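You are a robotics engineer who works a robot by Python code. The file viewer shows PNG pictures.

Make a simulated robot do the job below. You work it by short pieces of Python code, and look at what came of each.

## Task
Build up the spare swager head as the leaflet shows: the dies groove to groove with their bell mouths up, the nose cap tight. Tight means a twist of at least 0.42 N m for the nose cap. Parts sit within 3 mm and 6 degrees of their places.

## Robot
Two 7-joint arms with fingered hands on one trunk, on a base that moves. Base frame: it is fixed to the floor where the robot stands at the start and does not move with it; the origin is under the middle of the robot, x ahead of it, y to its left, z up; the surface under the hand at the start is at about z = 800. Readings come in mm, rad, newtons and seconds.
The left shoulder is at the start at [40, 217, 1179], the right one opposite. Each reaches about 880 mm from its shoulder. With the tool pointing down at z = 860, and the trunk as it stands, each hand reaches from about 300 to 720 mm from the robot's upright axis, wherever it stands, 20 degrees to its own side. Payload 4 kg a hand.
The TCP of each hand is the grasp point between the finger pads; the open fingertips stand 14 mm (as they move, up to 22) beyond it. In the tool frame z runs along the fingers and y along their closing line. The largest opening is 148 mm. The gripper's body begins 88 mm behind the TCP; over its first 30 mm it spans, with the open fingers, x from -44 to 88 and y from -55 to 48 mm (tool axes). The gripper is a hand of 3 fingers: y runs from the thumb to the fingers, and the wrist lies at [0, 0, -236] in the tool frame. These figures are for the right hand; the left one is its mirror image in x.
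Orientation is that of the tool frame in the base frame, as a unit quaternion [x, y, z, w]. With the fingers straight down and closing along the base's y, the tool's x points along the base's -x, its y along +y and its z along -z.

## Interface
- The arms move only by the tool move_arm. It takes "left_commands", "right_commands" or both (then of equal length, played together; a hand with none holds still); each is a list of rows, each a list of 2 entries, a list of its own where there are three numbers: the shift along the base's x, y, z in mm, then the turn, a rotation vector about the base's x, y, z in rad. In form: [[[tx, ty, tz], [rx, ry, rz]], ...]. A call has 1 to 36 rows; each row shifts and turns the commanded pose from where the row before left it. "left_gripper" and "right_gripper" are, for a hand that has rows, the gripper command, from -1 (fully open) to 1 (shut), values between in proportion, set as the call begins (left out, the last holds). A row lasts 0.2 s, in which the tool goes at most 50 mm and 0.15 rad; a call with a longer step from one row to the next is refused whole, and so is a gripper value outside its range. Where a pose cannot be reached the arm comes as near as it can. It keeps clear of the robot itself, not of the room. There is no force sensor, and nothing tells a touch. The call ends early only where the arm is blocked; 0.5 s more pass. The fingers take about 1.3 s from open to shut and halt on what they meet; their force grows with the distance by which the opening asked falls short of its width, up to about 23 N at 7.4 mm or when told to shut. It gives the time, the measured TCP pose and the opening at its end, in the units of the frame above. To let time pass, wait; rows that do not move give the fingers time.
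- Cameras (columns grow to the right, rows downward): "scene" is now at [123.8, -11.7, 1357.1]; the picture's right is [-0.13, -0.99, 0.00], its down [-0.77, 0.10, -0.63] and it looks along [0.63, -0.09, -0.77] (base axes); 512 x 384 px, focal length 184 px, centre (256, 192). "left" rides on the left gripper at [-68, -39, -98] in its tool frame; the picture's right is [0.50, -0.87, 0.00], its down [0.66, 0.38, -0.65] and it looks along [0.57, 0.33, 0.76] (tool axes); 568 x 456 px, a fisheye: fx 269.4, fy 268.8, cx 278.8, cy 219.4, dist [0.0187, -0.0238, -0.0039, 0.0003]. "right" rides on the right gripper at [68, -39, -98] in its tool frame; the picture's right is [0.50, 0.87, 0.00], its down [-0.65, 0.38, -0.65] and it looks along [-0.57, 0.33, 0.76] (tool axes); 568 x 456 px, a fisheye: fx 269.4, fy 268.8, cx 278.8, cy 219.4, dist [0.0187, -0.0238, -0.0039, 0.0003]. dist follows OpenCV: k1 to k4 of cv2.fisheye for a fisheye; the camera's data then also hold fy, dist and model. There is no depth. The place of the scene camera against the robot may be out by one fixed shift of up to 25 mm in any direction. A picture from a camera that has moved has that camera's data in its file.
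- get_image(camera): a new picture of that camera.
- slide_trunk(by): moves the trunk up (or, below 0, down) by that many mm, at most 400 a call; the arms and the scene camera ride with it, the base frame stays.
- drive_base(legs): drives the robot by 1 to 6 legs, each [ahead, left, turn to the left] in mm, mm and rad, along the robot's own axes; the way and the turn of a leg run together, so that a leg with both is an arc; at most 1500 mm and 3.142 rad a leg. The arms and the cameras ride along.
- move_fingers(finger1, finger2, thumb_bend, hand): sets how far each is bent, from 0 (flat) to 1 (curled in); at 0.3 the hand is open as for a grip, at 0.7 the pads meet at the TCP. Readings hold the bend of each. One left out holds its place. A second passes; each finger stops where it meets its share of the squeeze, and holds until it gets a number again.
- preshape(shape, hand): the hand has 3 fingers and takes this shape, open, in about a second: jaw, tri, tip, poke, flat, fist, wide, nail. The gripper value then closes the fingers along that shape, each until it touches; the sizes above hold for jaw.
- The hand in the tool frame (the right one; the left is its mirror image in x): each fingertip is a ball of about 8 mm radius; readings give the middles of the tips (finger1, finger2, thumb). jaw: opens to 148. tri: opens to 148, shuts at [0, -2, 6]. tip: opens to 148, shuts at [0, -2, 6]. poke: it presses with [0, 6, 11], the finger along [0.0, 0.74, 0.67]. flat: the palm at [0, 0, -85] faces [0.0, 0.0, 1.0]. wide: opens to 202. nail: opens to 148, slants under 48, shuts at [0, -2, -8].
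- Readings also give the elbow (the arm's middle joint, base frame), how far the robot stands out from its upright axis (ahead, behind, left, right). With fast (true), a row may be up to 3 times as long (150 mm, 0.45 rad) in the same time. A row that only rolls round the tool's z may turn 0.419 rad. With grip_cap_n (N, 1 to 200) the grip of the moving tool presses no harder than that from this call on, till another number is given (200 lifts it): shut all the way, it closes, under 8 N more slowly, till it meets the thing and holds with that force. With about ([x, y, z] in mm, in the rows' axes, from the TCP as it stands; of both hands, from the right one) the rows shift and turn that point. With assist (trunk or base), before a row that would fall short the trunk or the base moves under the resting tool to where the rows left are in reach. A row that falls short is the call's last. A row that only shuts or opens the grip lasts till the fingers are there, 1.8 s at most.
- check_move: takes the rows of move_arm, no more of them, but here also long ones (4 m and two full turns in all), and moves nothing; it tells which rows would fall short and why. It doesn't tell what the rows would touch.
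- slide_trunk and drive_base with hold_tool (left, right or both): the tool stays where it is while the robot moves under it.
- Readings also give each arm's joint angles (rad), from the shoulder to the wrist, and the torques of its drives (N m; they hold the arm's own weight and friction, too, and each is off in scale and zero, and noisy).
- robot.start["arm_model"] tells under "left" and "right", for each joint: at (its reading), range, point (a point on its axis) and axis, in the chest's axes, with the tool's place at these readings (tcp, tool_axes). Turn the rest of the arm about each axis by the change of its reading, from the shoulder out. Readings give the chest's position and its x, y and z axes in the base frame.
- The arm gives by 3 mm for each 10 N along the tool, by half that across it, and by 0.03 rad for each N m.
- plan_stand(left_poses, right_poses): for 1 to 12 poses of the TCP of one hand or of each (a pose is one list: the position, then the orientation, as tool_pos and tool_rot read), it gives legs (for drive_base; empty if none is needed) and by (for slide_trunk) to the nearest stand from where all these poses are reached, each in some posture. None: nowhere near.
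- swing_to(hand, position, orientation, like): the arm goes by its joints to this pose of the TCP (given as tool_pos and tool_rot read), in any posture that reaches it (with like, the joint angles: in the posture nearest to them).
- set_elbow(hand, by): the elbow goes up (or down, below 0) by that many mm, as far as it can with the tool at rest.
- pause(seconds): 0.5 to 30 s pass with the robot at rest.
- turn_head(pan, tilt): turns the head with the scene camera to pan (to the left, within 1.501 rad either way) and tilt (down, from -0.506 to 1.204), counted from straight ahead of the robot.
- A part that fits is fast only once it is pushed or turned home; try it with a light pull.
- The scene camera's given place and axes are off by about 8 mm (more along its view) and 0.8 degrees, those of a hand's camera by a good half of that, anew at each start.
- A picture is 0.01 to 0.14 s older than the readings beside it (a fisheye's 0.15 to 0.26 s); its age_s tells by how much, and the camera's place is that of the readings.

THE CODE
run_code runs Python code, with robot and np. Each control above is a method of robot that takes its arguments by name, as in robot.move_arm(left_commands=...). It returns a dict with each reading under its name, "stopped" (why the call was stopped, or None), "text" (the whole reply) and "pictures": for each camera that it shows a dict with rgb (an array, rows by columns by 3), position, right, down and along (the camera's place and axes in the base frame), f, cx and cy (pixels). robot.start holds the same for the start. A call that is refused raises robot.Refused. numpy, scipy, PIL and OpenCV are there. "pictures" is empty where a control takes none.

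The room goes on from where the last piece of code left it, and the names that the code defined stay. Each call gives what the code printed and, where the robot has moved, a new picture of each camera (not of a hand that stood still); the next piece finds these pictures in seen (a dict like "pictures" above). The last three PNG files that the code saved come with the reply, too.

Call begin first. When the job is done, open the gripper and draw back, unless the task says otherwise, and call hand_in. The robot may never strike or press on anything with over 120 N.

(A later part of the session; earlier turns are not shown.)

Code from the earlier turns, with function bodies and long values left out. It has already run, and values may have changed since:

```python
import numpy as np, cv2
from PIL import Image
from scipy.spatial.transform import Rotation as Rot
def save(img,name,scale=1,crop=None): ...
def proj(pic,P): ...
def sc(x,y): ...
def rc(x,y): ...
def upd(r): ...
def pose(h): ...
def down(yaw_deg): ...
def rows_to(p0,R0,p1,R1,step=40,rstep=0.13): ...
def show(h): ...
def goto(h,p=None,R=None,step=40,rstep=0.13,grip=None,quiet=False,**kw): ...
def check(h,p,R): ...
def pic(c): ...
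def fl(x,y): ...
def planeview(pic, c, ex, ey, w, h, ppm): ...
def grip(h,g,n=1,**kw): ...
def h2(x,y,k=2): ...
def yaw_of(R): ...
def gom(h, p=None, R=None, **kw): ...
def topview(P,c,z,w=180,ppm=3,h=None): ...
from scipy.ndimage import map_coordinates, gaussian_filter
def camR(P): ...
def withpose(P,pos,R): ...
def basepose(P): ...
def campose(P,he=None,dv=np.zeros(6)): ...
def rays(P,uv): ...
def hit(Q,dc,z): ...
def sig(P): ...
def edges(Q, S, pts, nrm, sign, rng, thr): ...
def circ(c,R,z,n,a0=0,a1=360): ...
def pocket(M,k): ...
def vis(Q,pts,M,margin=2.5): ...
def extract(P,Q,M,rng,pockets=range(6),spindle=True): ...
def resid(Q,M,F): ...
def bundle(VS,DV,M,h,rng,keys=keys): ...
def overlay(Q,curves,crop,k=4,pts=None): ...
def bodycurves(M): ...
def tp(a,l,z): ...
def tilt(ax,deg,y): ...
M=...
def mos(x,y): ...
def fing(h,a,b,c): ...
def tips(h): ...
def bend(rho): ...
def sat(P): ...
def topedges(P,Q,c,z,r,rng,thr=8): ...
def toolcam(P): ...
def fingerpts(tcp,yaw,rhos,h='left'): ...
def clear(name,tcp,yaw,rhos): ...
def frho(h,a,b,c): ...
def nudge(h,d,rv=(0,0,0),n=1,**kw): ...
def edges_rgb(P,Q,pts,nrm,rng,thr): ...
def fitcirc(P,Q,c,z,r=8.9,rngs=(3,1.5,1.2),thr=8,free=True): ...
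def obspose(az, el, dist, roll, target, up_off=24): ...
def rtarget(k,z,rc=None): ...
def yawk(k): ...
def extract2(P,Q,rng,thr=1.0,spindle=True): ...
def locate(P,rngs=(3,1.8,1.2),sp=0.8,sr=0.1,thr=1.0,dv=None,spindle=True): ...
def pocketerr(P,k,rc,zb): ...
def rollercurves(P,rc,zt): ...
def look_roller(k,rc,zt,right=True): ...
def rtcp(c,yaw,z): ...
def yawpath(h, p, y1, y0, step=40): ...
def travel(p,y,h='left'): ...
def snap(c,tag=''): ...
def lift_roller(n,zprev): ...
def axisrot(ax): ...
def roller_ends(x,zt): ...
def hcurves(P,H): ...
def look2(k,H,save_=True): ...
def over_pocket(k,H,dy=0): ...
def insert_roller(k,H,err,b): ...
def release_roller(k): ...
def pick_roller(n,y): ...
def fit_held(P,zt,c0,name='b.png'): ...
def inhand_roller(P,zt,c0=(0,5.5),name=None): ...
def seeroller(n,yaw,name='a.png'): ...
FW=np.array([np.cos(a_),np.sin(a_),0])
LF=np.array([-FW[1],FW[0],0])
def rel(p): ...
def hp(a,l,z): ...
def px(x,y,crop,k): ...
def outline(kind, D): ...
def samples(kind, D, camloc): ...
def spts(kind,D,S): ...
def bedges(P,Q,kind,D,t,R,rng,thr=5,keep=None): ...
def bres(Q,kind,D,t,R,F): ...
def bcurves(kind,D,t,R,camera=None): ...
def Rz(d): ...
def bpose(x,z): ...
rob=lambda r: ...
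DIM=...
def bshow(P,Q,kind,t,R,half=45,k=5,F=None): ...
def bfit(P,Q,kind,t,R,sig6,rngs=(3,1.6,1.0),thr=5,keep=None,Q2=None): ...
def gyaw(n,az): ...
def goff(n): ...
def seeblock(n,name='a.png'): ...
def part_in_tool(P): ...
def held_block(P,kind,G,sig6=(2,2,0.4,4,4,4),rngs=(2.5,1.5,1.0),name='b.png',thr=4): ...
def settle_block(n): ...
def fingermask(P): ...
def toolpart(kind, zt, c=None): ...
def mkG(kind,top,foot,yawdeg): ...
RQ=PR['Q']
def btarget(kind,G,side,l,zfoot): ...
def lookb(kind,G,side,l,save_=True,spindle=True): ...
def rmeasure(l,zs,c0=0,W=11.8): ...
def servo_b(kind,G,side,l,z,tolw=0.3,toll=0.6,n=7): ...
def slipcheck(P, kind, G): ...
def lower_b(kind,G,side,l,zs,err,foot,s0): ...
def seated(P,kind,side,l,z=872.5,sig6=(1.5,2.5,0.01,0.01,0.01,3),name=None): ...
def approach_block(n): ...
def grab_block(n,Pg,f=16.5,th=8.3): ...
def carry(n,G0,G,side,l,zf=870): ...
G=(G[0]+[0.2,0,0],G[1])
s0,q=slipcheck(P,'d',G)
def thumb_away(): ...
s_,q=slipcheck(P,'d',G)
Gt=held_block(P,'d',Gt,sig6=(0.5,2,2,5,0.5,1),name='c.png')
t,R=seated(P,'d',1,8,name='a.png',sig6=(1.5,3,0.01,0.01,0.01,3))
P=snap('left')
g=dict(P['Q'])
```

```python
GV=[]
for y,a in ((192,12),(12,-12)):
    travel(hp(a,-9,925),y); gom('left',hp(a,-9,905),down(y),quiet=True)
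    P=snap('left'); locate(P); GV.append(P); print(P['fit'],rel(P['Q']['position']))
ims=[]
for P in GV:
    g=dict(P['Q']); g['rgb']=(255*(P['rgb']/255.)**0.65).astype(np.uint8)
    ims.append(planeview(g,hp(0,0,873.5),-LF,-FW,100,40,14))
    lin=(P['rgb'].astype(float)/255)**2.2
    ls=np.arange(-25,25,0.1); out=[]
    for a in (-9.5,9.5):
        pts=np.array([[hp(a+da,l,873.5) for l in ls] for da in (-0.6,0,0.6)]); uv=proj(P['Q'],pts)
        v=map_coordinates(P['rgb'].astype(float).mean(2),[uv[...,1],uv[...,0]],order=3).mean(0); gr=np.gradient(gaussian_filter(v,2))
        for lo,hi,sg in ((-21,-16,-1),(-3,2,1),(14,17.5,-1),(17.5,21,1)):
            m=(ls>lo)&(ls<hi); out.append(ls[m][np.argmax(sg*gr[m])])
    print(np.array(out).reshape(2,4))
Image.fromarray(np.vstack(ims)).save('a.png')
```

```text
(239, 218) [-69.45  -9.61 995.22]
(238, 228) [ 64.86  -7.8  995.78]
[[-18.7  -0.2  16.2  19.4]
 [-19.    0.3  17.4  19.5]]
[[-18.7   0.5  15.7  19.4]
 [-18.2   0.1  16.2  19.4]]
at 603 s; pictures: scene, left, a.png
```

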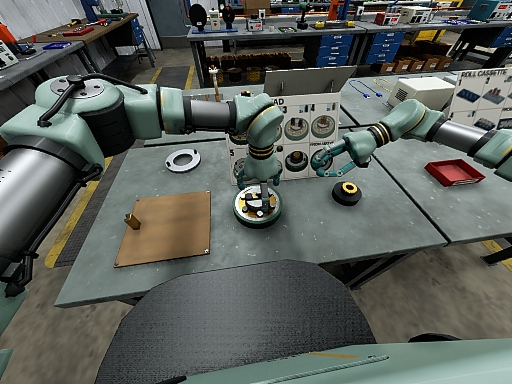

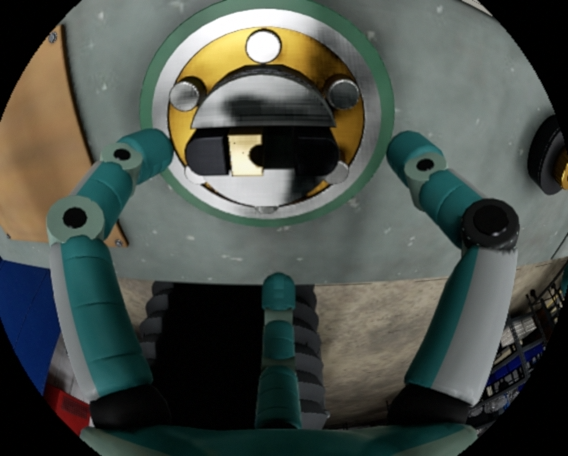

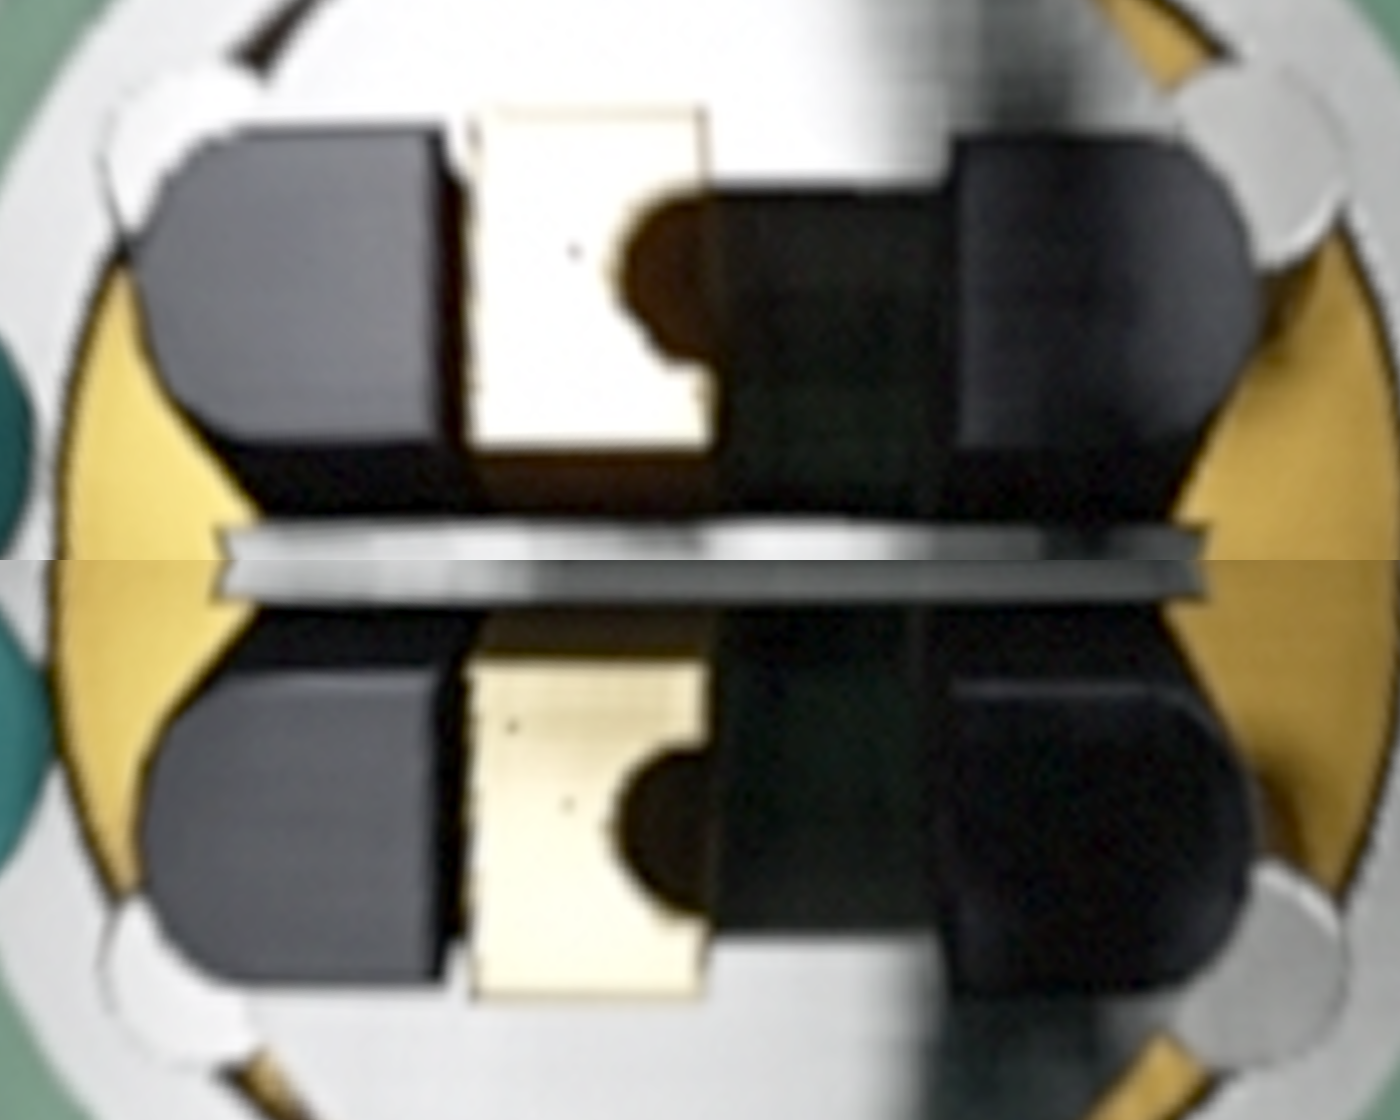

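```python
nudge('left',[0,0,30],n=2)
Pg=approach_block('dA')
G0,G=grab_block('dA',Pg)
```

```text
clear 99
tcp [618.39 311.35 904.67] vs survey [ 1.25 -0.13 -0.12 -0.11] (148, 136) to go [-0.17  0.42] [-0.2  -0.26 -0.25]
tcp [617.04 312.72 886.25] vs survey [0.7  0.61 0.14 0.04] (147, 133) to go [ 0.65 -0.21] [-0.08  0.07  0.46]
tcp [617.41 311.59 864.63] vs survey [ 1.08 -0.45  0.16  0.27] (135, 121) to go [ 0.68 -0.15] [-0.11  0.04  0.18]
tcp [618.82 310.5  867.11] vs survey [ 1.26 -0.64  0.22  0.41] (136, 121) to go [-0.54  0.75] [-0.14  0.02  0.28]
tcp [617.98 311.47 864.98] vs survey [ 0.81 -0.85 -0.03  0.36] (141, 117) to go [-0.15 -0.42] [-0.14  0.07  0.26]
tcp [617.89 312.32 866.88] vs survey [0.38 0.39 0.38 0.36] (132, 115) to go [-0.49 -0.03] [-0.13  0.07  0.27]
[ 0.8   5.93 -0.52] [ 0.24  0.08 -0.27]
[-16.7   8.4   7.3  17.2   8.8   6.8  -0.2 -10.7   5.8] [0.64, 0.64, 0.69]
held: top [-0.06  4.55 -0.13] foot [ 0.24  4.41 58.27] change [-0.86 -1.38  0.39 -0.09  0.21  0.3 ] (92, 81) sd [0.3  0.19 0.4  0.18 0.27 0.47]
at 620 s; pictures: scene, left, a.png, c.png
```

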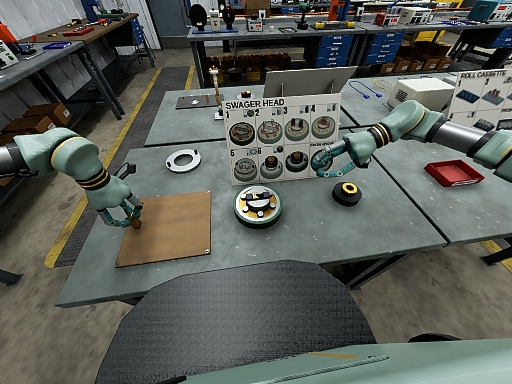

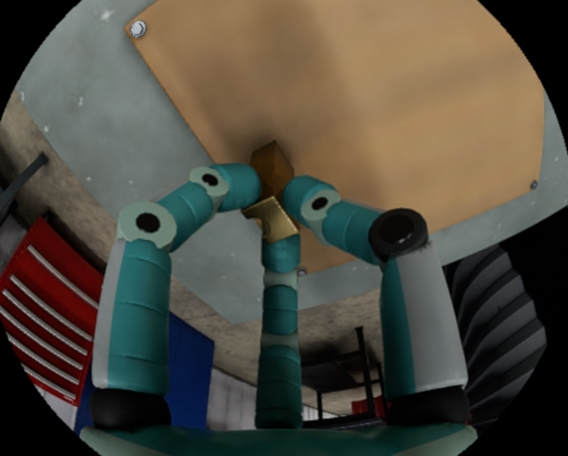

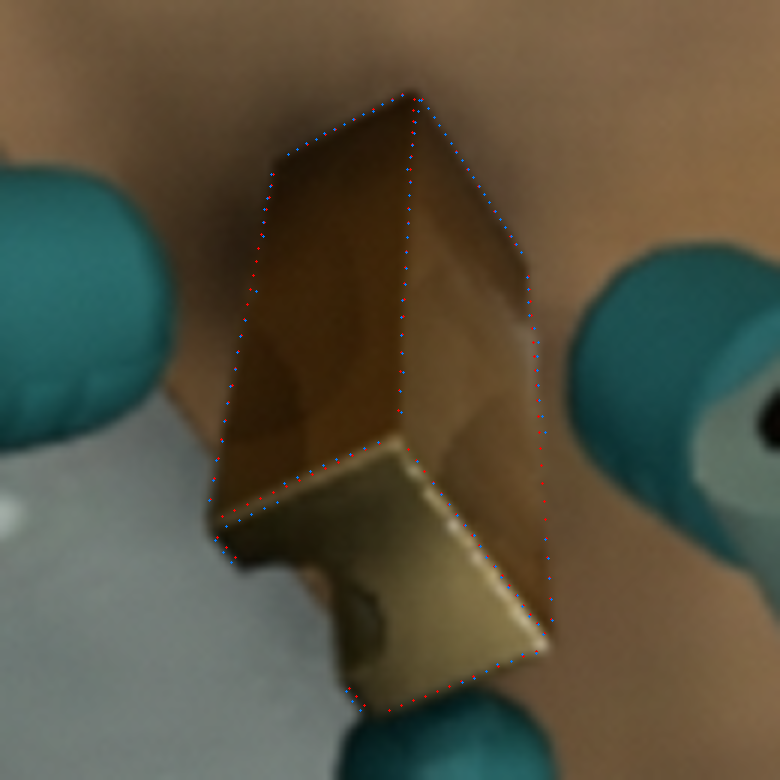

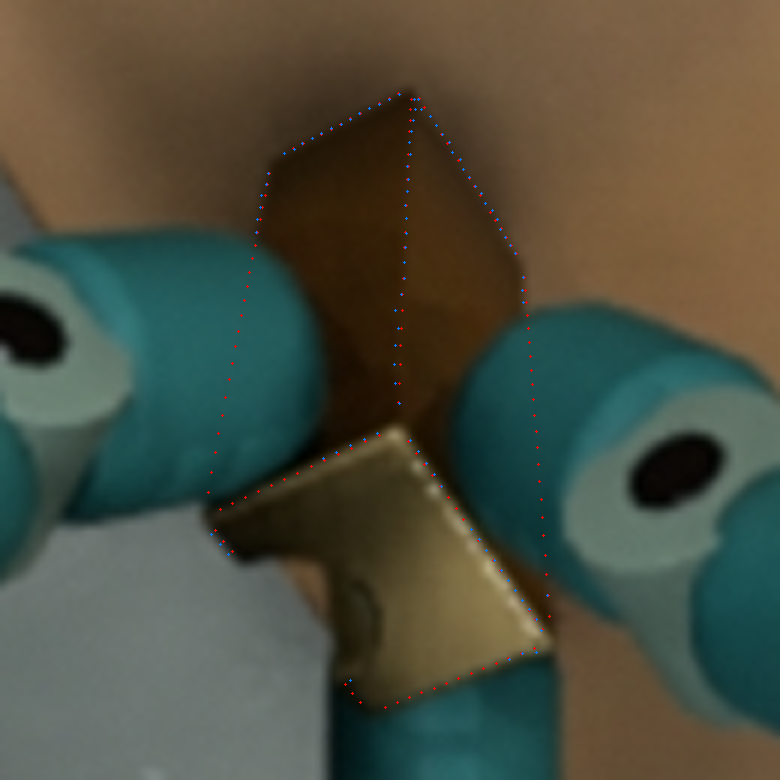

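```python
G,(err,rv,foot,P)=carry('dA',G0,G,-1,9.1,883)
PR=snap('right'); print(rmeasure(-17,[886,892,900,906],0))
u,v=proj(RQ,hp(0,-10,880)).round().astype(int)
acc=np.mean([pic('right')['rgb'].astype(float) for _ in range(3)],0)
save((255*(acc/255.)**0.65).astype(np.uint8)[v-18:v+18,u-24:u+24][::-1,::-1].copy(),'c.png',24)
```

```text
held: top [-0.24  4.51 -0.14] foot [ 0.27  4.5  58.26] change [-0.18 -0.04 -0.01 -0.13  0.21  0.31] (91, 75) sd [0.24 0.16 0.28 0.17 0.25 0.46]
held: top [-0.25  4.49 -0.17] foot [ 0.31  4.54 58.23] change [-0.01 -0.02 -0.03 -0.06  0.04  0.44] (90, 73) sd [0.24 0.16 0.28 0.17 0.24 0.47]
turn in hand [-0.05  0.55  0.78]
 foot [  0.58  -9.7  894.82] top [  0.66  -9.92 953.22] turn to go [-0.22 -0.07  0.01] fit (181, 175)
 foot [ -0.55  -8.08 882.99] top [ -0.5   -8.29 941.39] turn to go [-0.2  -0.06  0.06] fit (178, 162)
[[-0.22 22.55]
 [-0.3  22.7 ]
 [-0.3  22.7 ]
 [-0.82 23.45]]
at 631 s; pictures: scene, left, b.png, a.png, c.png
```

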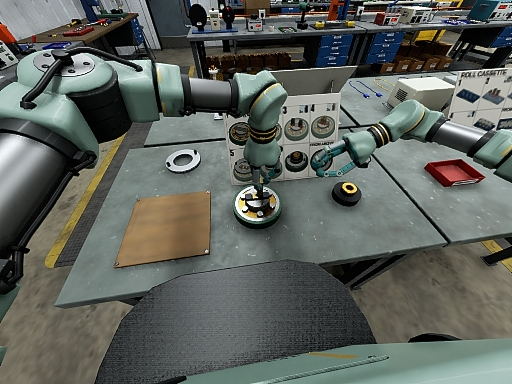

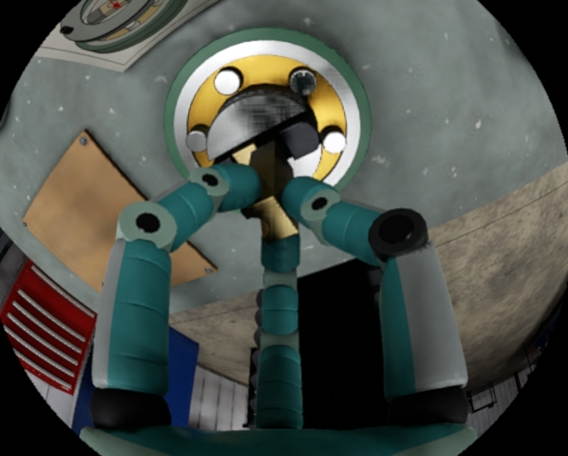

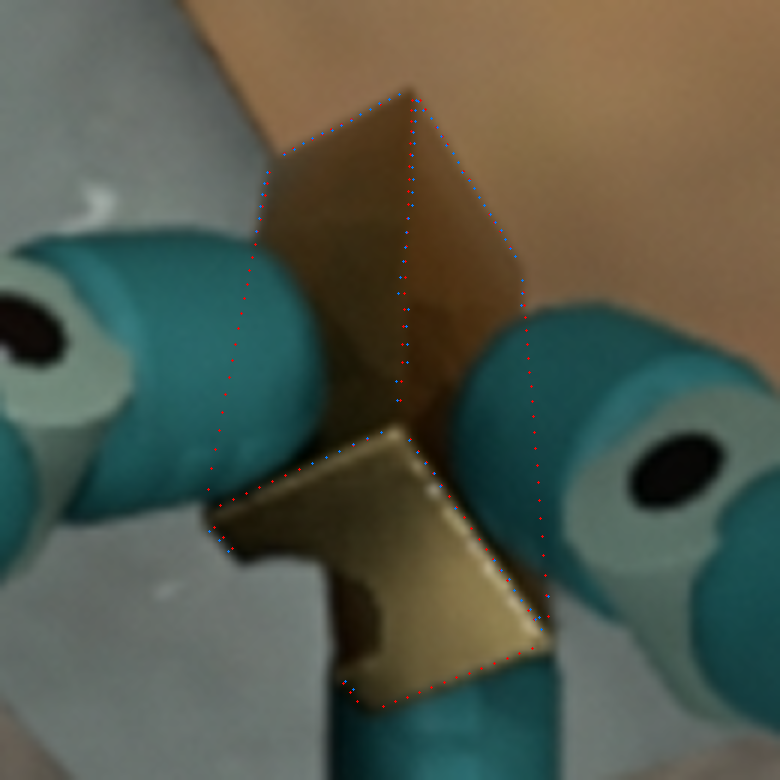

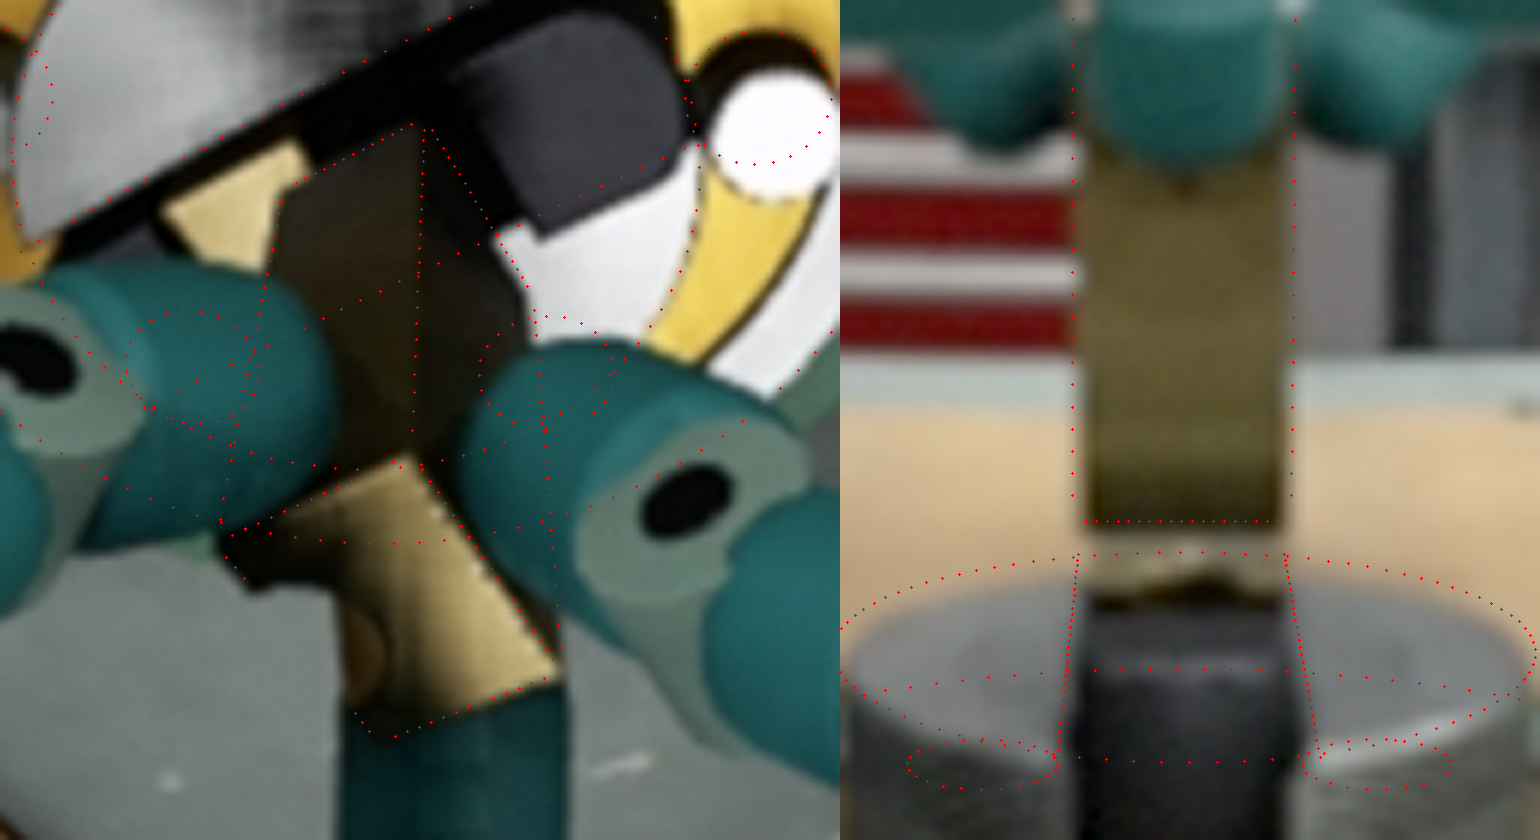

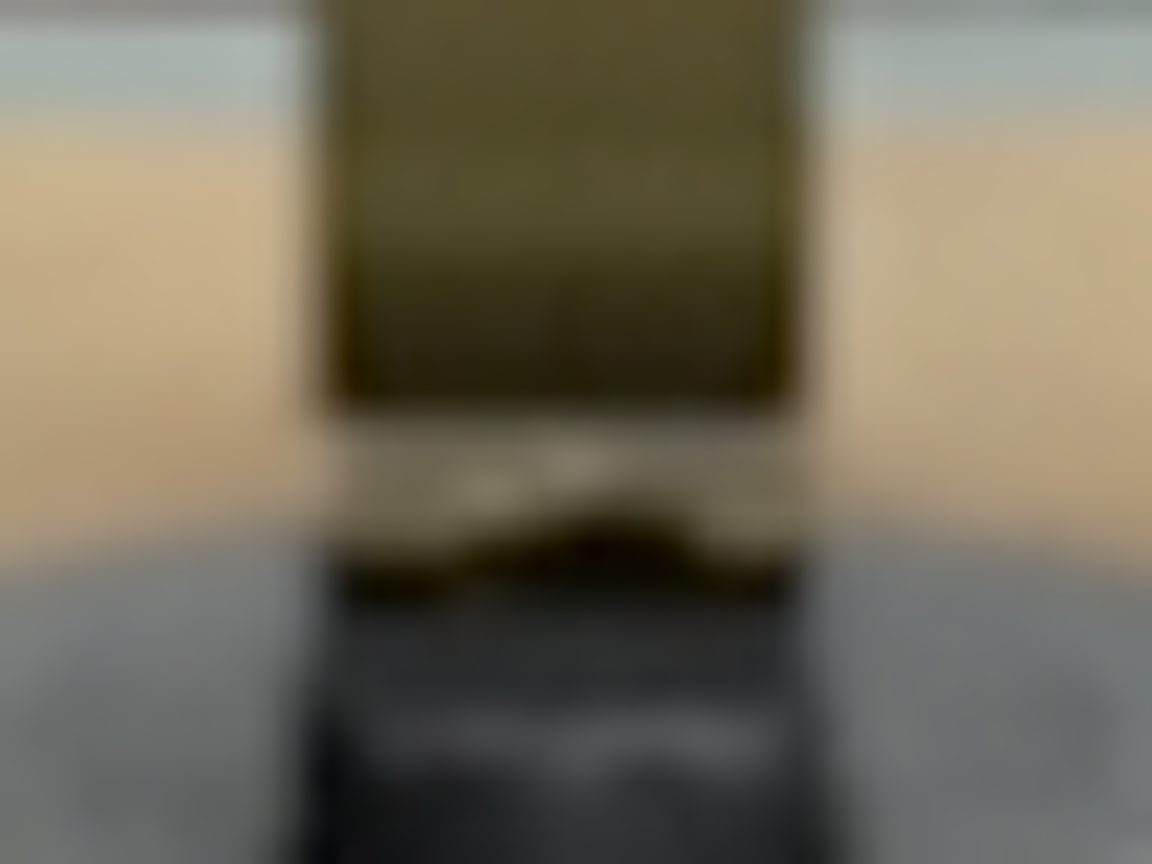

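```python
Hd=DIM['d']['Hh']; EL=np.array([0,-8.45,-Hd]); ET=np.array([0,8.45,-Hd])
def look_e(th,save_=False):
    P=snap('left'); p,R=locate(P); t=p+R.apply(G[0]); Rp=R*G[1]
    el,et=t+Rp.apply(EL),t+Rp.apply(ET)
    Rw=Rot.from_rotvec(-FW*np.radians(th))*Rz(M['psi']+180); rv=(Rw*Rp.inv()).as_rotvec()
    s_,q=slipcheck(P,'d',G)
    print(' lead',rel(el),'trail',rel(et),'turn',np.degrees([rv@FW,rv@LF,rv[2]]),'slip',s_,q,P['fit'])
    if save_:
        g=dict(P['Q']); g['rgb']=(255*(P['rgb']/255.)**0.6).astype(np.uint8)
        Image.fromarray(overlay(g,bcurves('d',DIM['d'],t,Rp,P['Q']['position']),(215,110,335,250),8)).save('a.png')
    return el,et,rv,p,P
def move_e(target,el,p,rv=np.zeros(3),gain=1.0,n=3):
    # bring the leading edge to target while turning about it
    d=(target-el)*gain; a=el-p
    return nudge('left',d,rv,n=n,about=a.tolist()) if np.linalg.norm(rv)>1e-6 else nudge('left',d,n=n)
el,et,rv,p,P=look_e(10)
move_e(hp(0,-2.6,880),el,p,rv,n=5)
el,et,rv,p,P=look_e(10)
move_e(hp(0,-2.6,876),el,p,n=3)
el,et,rv,p,P=look_e(10,True)
Gx=held_block(P,'d',G,sig6=(0.5,1.0,0.3,2,2,2),name='b.png')
```

```text
lead [ -0.53   0.31 883.04] trail [ -0.53 -16.59 882.98] turn [-10.2   -0.05   0.01] slip [-0.06  0.26 -0.49] (25, 24) (178, 162)
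 lead [  0.91  -4.   880.25] trail [  0.86 -20.63 883.25] turn [0.23 0.22 0.11] slip [-0.27 -0.07 -0.47] (23, 20) (176, 158)
 lead [  0.13  -1.47 876.63] trail [  0.1  -18.1  879.62] turn [0.18 0.23 0.07] slip [-0.28 -0.02 -0.59] (23, 20) (177, 168)
held: top [-0.53  4.5  -0.18] foot [-0.18  3.73 58.21] change [-0.28  0.01 -0.02  0.79 -0.2  -1.01] (80, 55) sd [0.26 0.17 0.28 0.21 0.28 0.55]
at 635 s; pictures: scene, left, a.png, b.png
```

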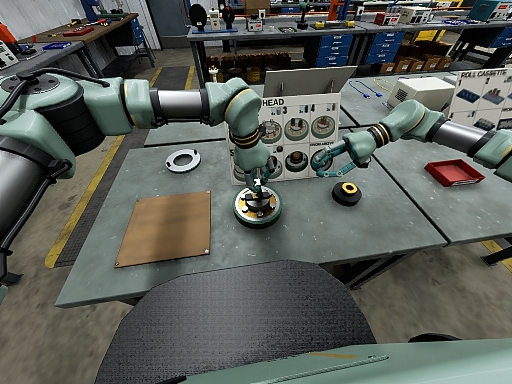

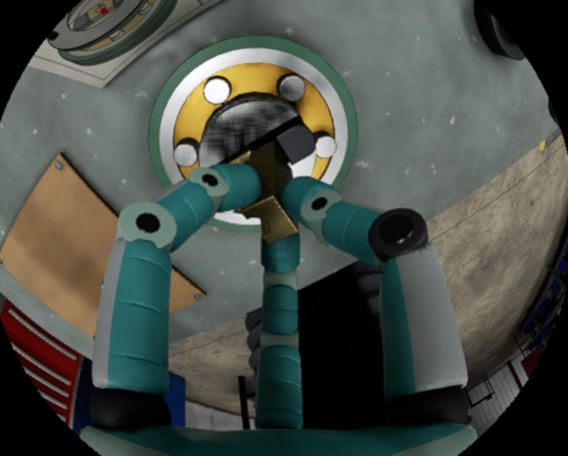

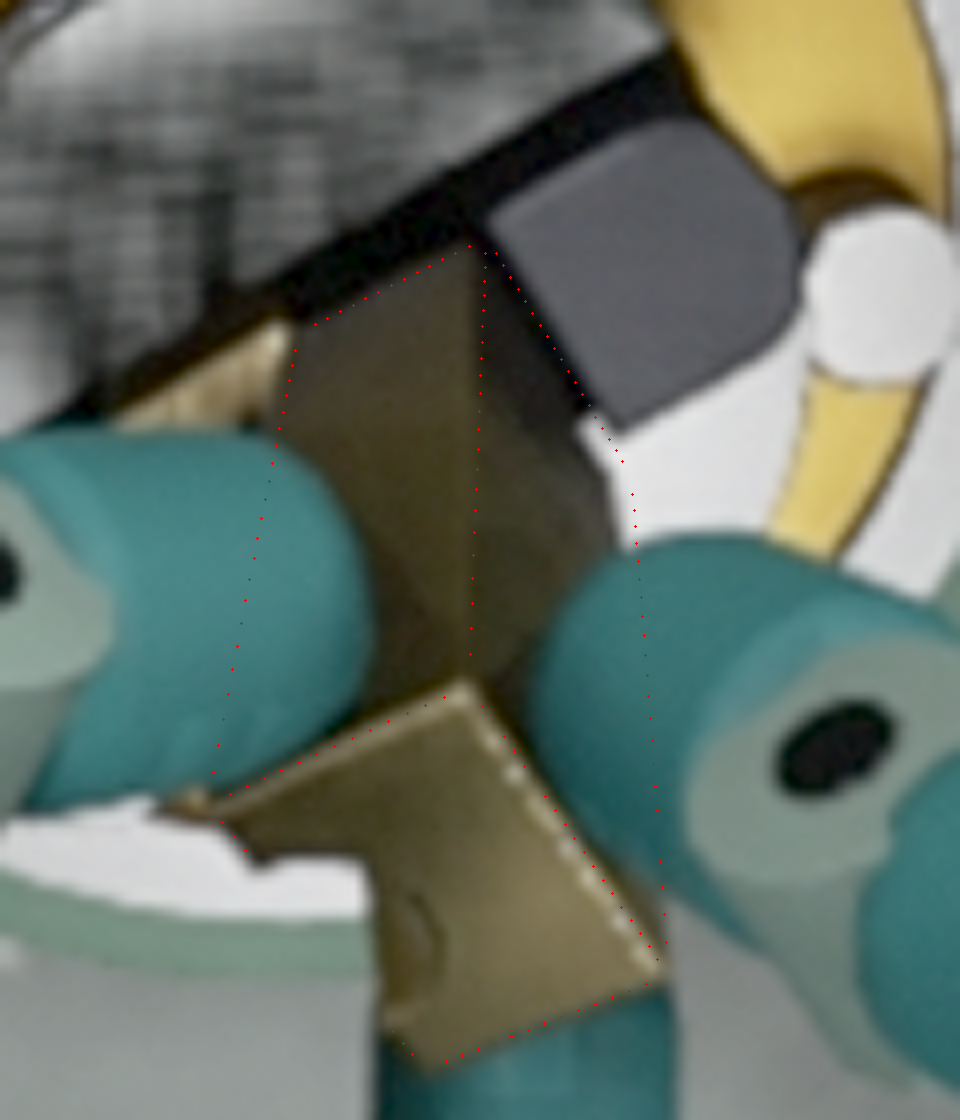

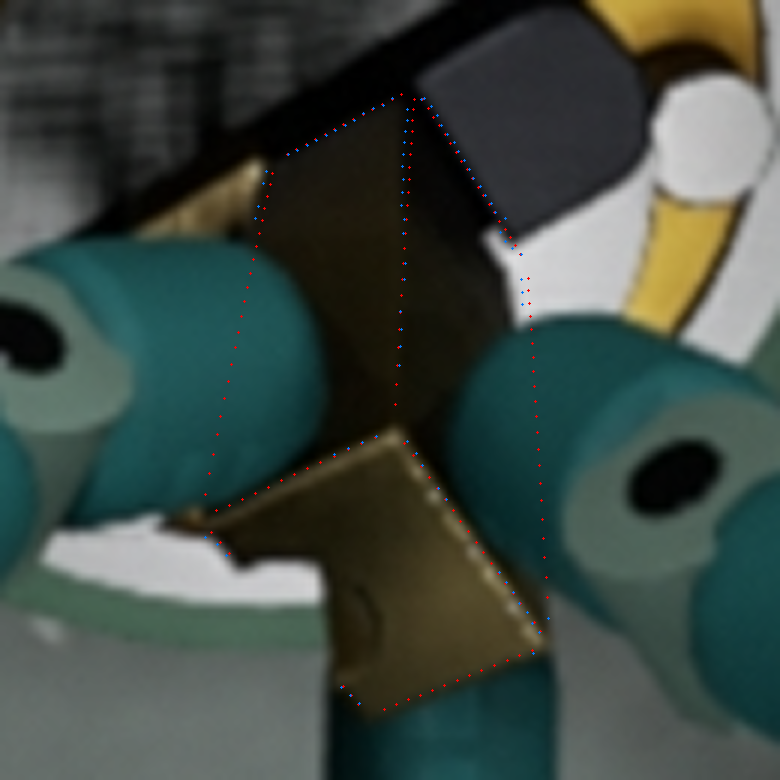

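```python
ft=G[0]+G[1].apply([0,0,-Hd]); yawG=np.degrees((G[1]*toolpart('d',0)[1].inv()).as_rotvec())[2]
G=mkG('d',G[0],[ft[0],ft[1]+0.45],yawG-0.3)
el,et,rv,p,P=look_e(10)
for i in range(5):
    move_e(hp(0,-2.6,875),el,p,gain=0.8); el,et,rv,p,P=look_e(10)
    if -3.6<rel(el)[1]<-2.0 and el[2]<875.8 and abs(rel(el)[0])<0.8: break
for i in range(4):
    move_e(hp(0,-2.6,871.9),el,p,gain=0.85); el,et,rv,p,P=look_e(10,True)
    if el[2]<872.4: break
```

```text
lead [  0.13  -1.04 876.69] trail [  0.19 -17.69 879.55] turn [-0.26  0.18 -0.24] slip [-0.22 -0.   -0.38] (25, 24) (178, 170)
 lead [  0.55  -2.75 874.29] trail [  0.6  -19.41 877.14] turn [-0.27  0.12 -0.19] slip [-0.23  0.01 -0.33] (25, 24) (173, 154)
 lead [ -0.25  -2.55 872.73] trail [ -0.2  -19.21 875.58] turn [-0.26  0.19 -0.2 ] slip [-0.22 -0.03 -0.27] (23, 21) (167, 156)
 lead [  0.3   -1.73 870.66] trail [  0.33 -18.39 873.51] turn [-0.29  0.17 -0.16] slip [-0.25  0.02 -0.36] (23, 22) (167, 154)
at 640 s; pictures: scene, left, a.png
```

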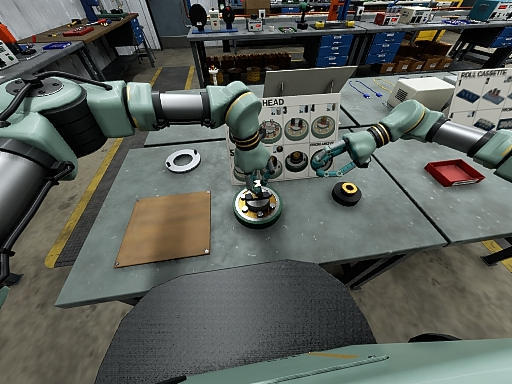

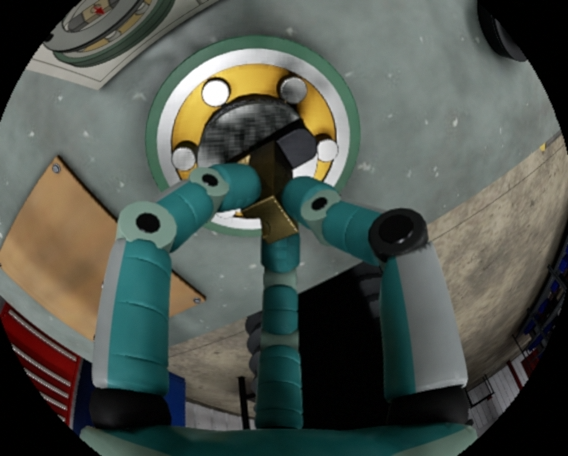

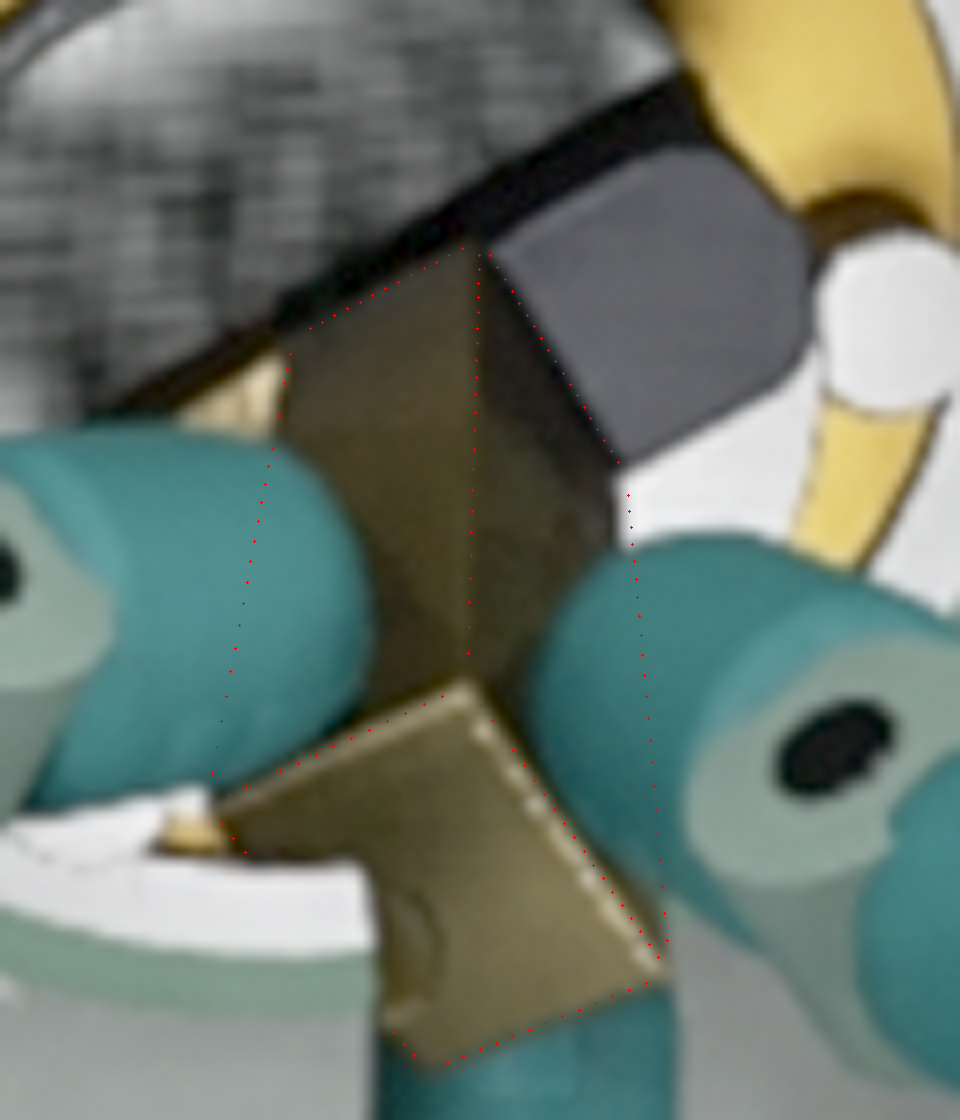

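```python
for i in range(4):
    move_e(hp(0,0.3,871.0),el,p,gain=0.9); el,et,rv,p,P=look_e(10,True)
    if rel(et)[1]>-16.9: break
assert rel(et)[1]>-17.0 and el[2]<872.6
el,et,rv,p,P=look_e(5)
move_e(hp(0,0.2,868.5),el,p,rv,n=4); el,et,rv,p,P=look_e(0,True)
```

```text
lead [ -0.47  -0.7  871.53] trail [ -0.44 -17.36 874.39] turn [-0.26  0.17 -0.14] slip [-0.12  0.15 -0.35] (21, 20) (171, 157)
 lead [ -0.47  -0.62 871.44] trail [ -0.44 -17.28 874.3 ] turn [-0.26  0.15 -0.14] slip [-0.16  0.16 -0.23] (22, 20) (172, 154)
 lead [ -0.3    0.98 871.36] trail [ -0.26 -15.67 874.23] turn [-0.24  0.15 -0.19] slip [-0.15  0.15 -0.27] (23, 21) (176, 157)
 lead [ -0.25   1.02 871.3 ] trail [ -0.2  -15.63 874.17] turn [ 4.76  0.17 -0.19] slip [-0.17  0.16 -0.29] (23, 19) (171, 160)
 lead [  1.02   0.43 867.74] trail [  1.1  -16.41 869.16] turn [ 4.83  0.06 -0.27] slip [-0.15  0.26 -0.27] (23, 20) (165, 151)
at 645 s; pictures: scene, left, a.png
```

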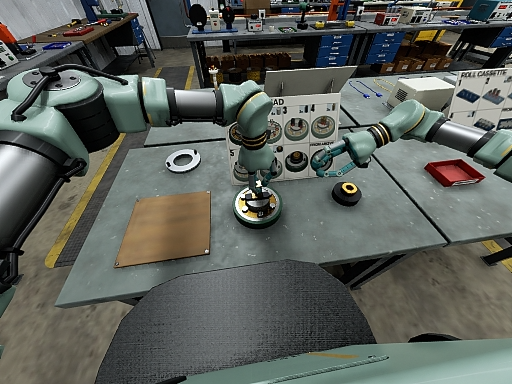

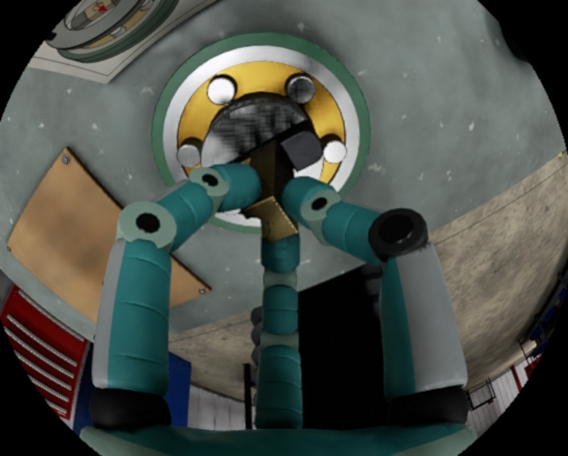

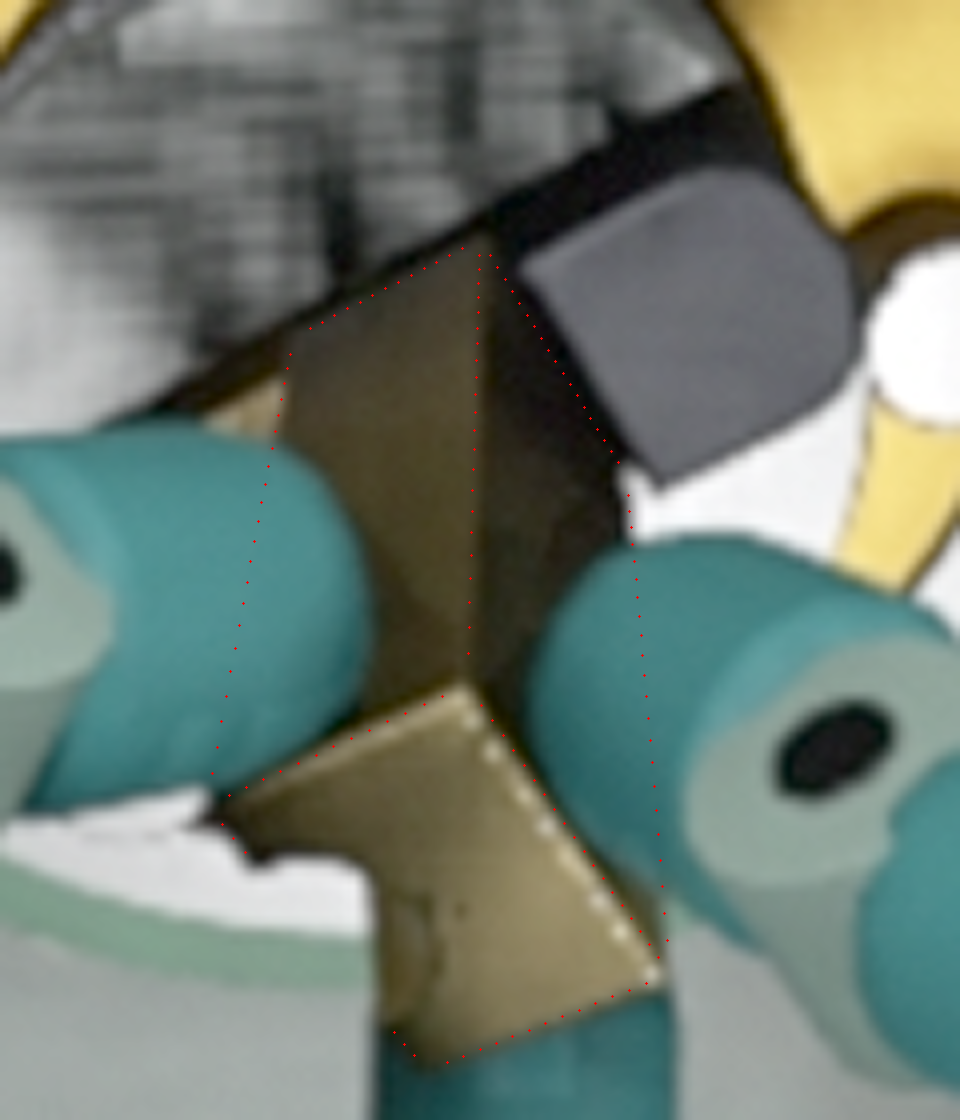

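```python
move_e(hp(0,-0.2,867.0),el,p,rv,n=4); el,et,rv,p,P=look_e(0)
err,rv,foot,P=servo_b('d',G,-1,8.7,866.3,0.3,0.7); print(rmeasure(-17,[886,892,900],0))
s0,q=slipcheck(P,'d',G); print(s0,q)
err,rv,foot,P=lower_b('d',G,-1,8.8,[859,850,841,833.5],err,foot,s0)
```

```text
lead [ -0.66  -1.19 867.7 ] trail [ -0.69 -18.09 867.72] turn [ 0.09 -0.02  0.1 ] slip [-0.1   0.29 -0.18] (25, 25) (150, 144)
 foot [ -0.69  -9.8  867.79] top [ -0.68  -9.7  926.19] turn to go [ 0.1  -0.01  0.12] fit (162, 153)
 foot [  0.04  -8.89 866.78] top [  0.08  -8.78 925.18] turn to go [ 0.1  -0.03  0.15] fit (166, 152)
[[-0.22 22.55]
 [-0.22 22.55]
 [-0.22 22.55]]
[-0.08  0.36 -0.15] (26, 25)
 foot [ -1.39  -8.41 857.87] top [ -1.41  -8.33 916.27] turn to go [0.08 0.02 0.15] fit (167, 156)
   slip [ 0.14  0.07 -0.23] (26, 26)
 foot [  0.55  -8.16 851.09] top [  0.6   -8.06 909.49] turn to go [ 0.1  -0.05  0.12] fit (157, 141)
   slip [-0.04  0.03 -0.1 ] (21, 19)
 foot [  0.09  -8.08 840.11] top [  0.12  -7.98 898.51] turn to go [ 0.1  -0.03  0.12] fit (121, 117)
   slip [-0.01  0.1  -0.02] (25, 24)
 foot [  0.38  -9.87 833.55] top [  0.42  -9.76 891.95] turn to go [ 0.11 -0.03  0.14] fit (121, 114)
   slip [-0.    0.13 -0.2 ] (23, 22)
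at 657 s; pictures: scene, left, a.png
```

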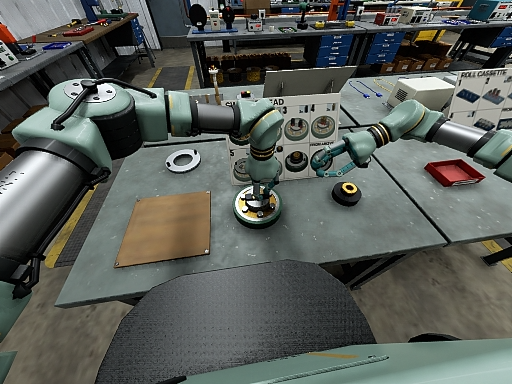

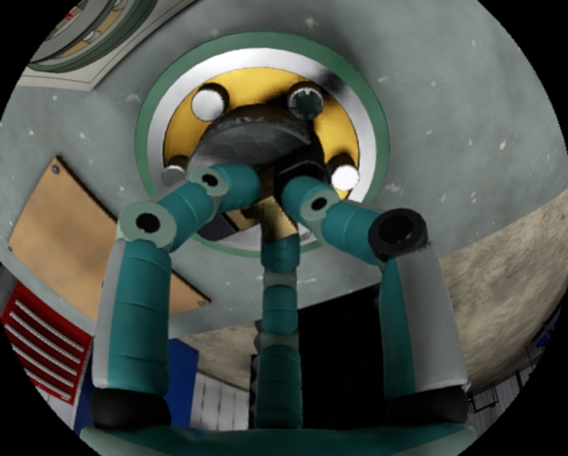

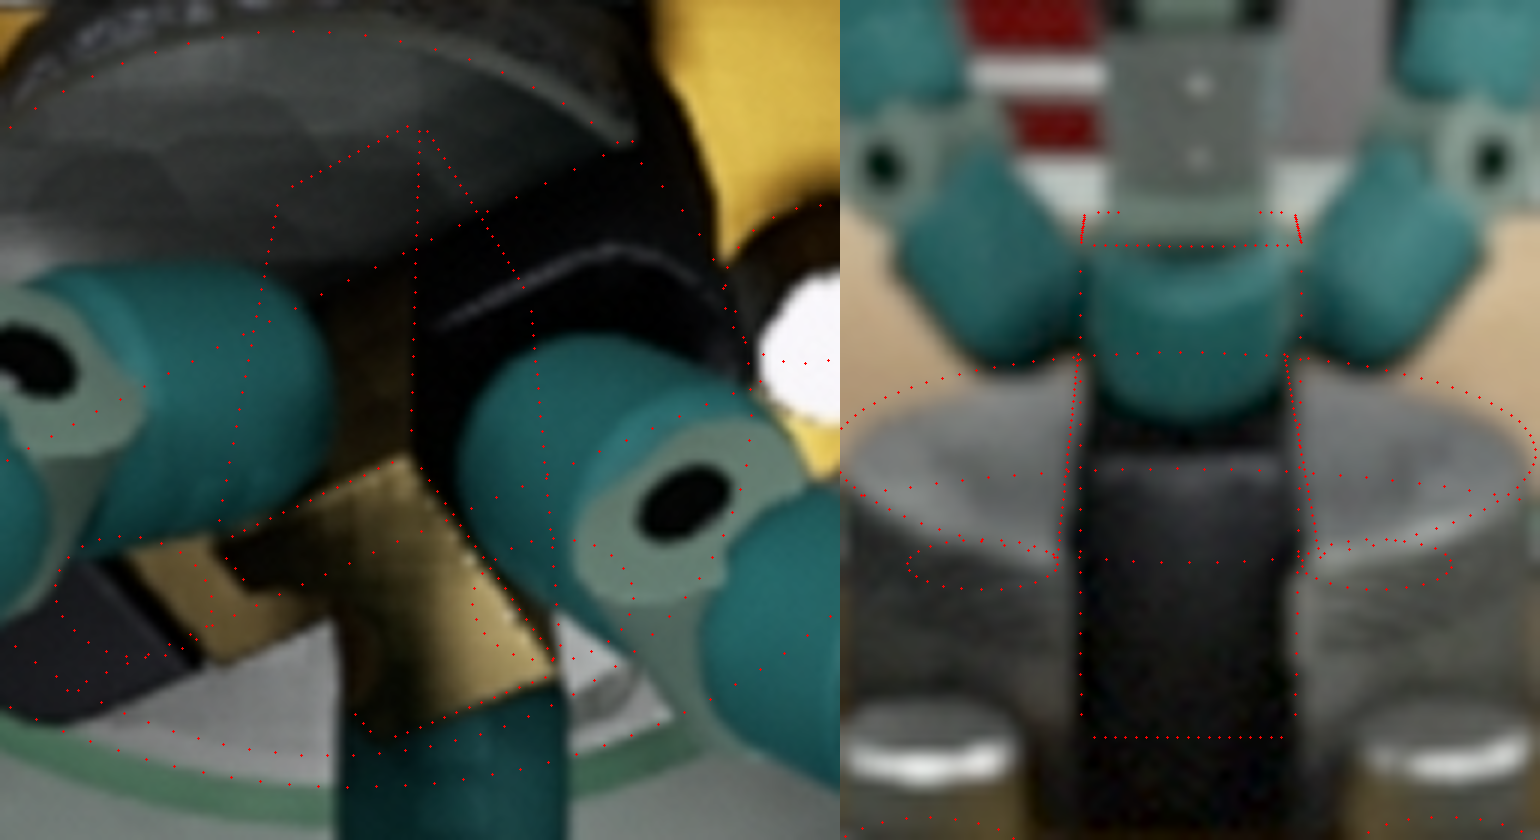

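```python
nudge('left',0.8*LF+[0,0,-0.8])
frho('left',27,27,14); robot.pause(seconds=0.5)
nudge('left',[0,0,30],n=3); frho('left',60,60,60)
def cross_views(name='a.png'):
    ims=[];GV=[]
    for y,a in ((12,-12),(192,12)):
        travel(hp(a,0,925),y); gom('left',hp(a,0,905),down(y),quiet=True)
        P=snap('left'); locate(P); GV.append(P); print(P['fit'],P['dv'][:3])
        g=dict(P['Q']); g['rgb']=(255*(P['rgb']/255.)**0.8).astype(np.uint8)
        ims.append(planeview(g,hp(0,0,873.5),-LF,-FW,100,40,14))
        nudge('left',[0,0,22],n=2)
    Image.fromarray(np.vstack(ims)).save(name); return GV
GV=cross_views()
PR=snap('right'); save((255*(PR['rgb']/255.)**0.65).astype(np.uint8)[::-1,::-1],'b.png',8,(220,320,360,440))
```

```text
(223, 206) [ 0.61 -0.48  0.6 ]
(227, 212) [-0.47 -0.01 -0.19]
at 674 s; pictures: scene, left, a.png, b.png
```

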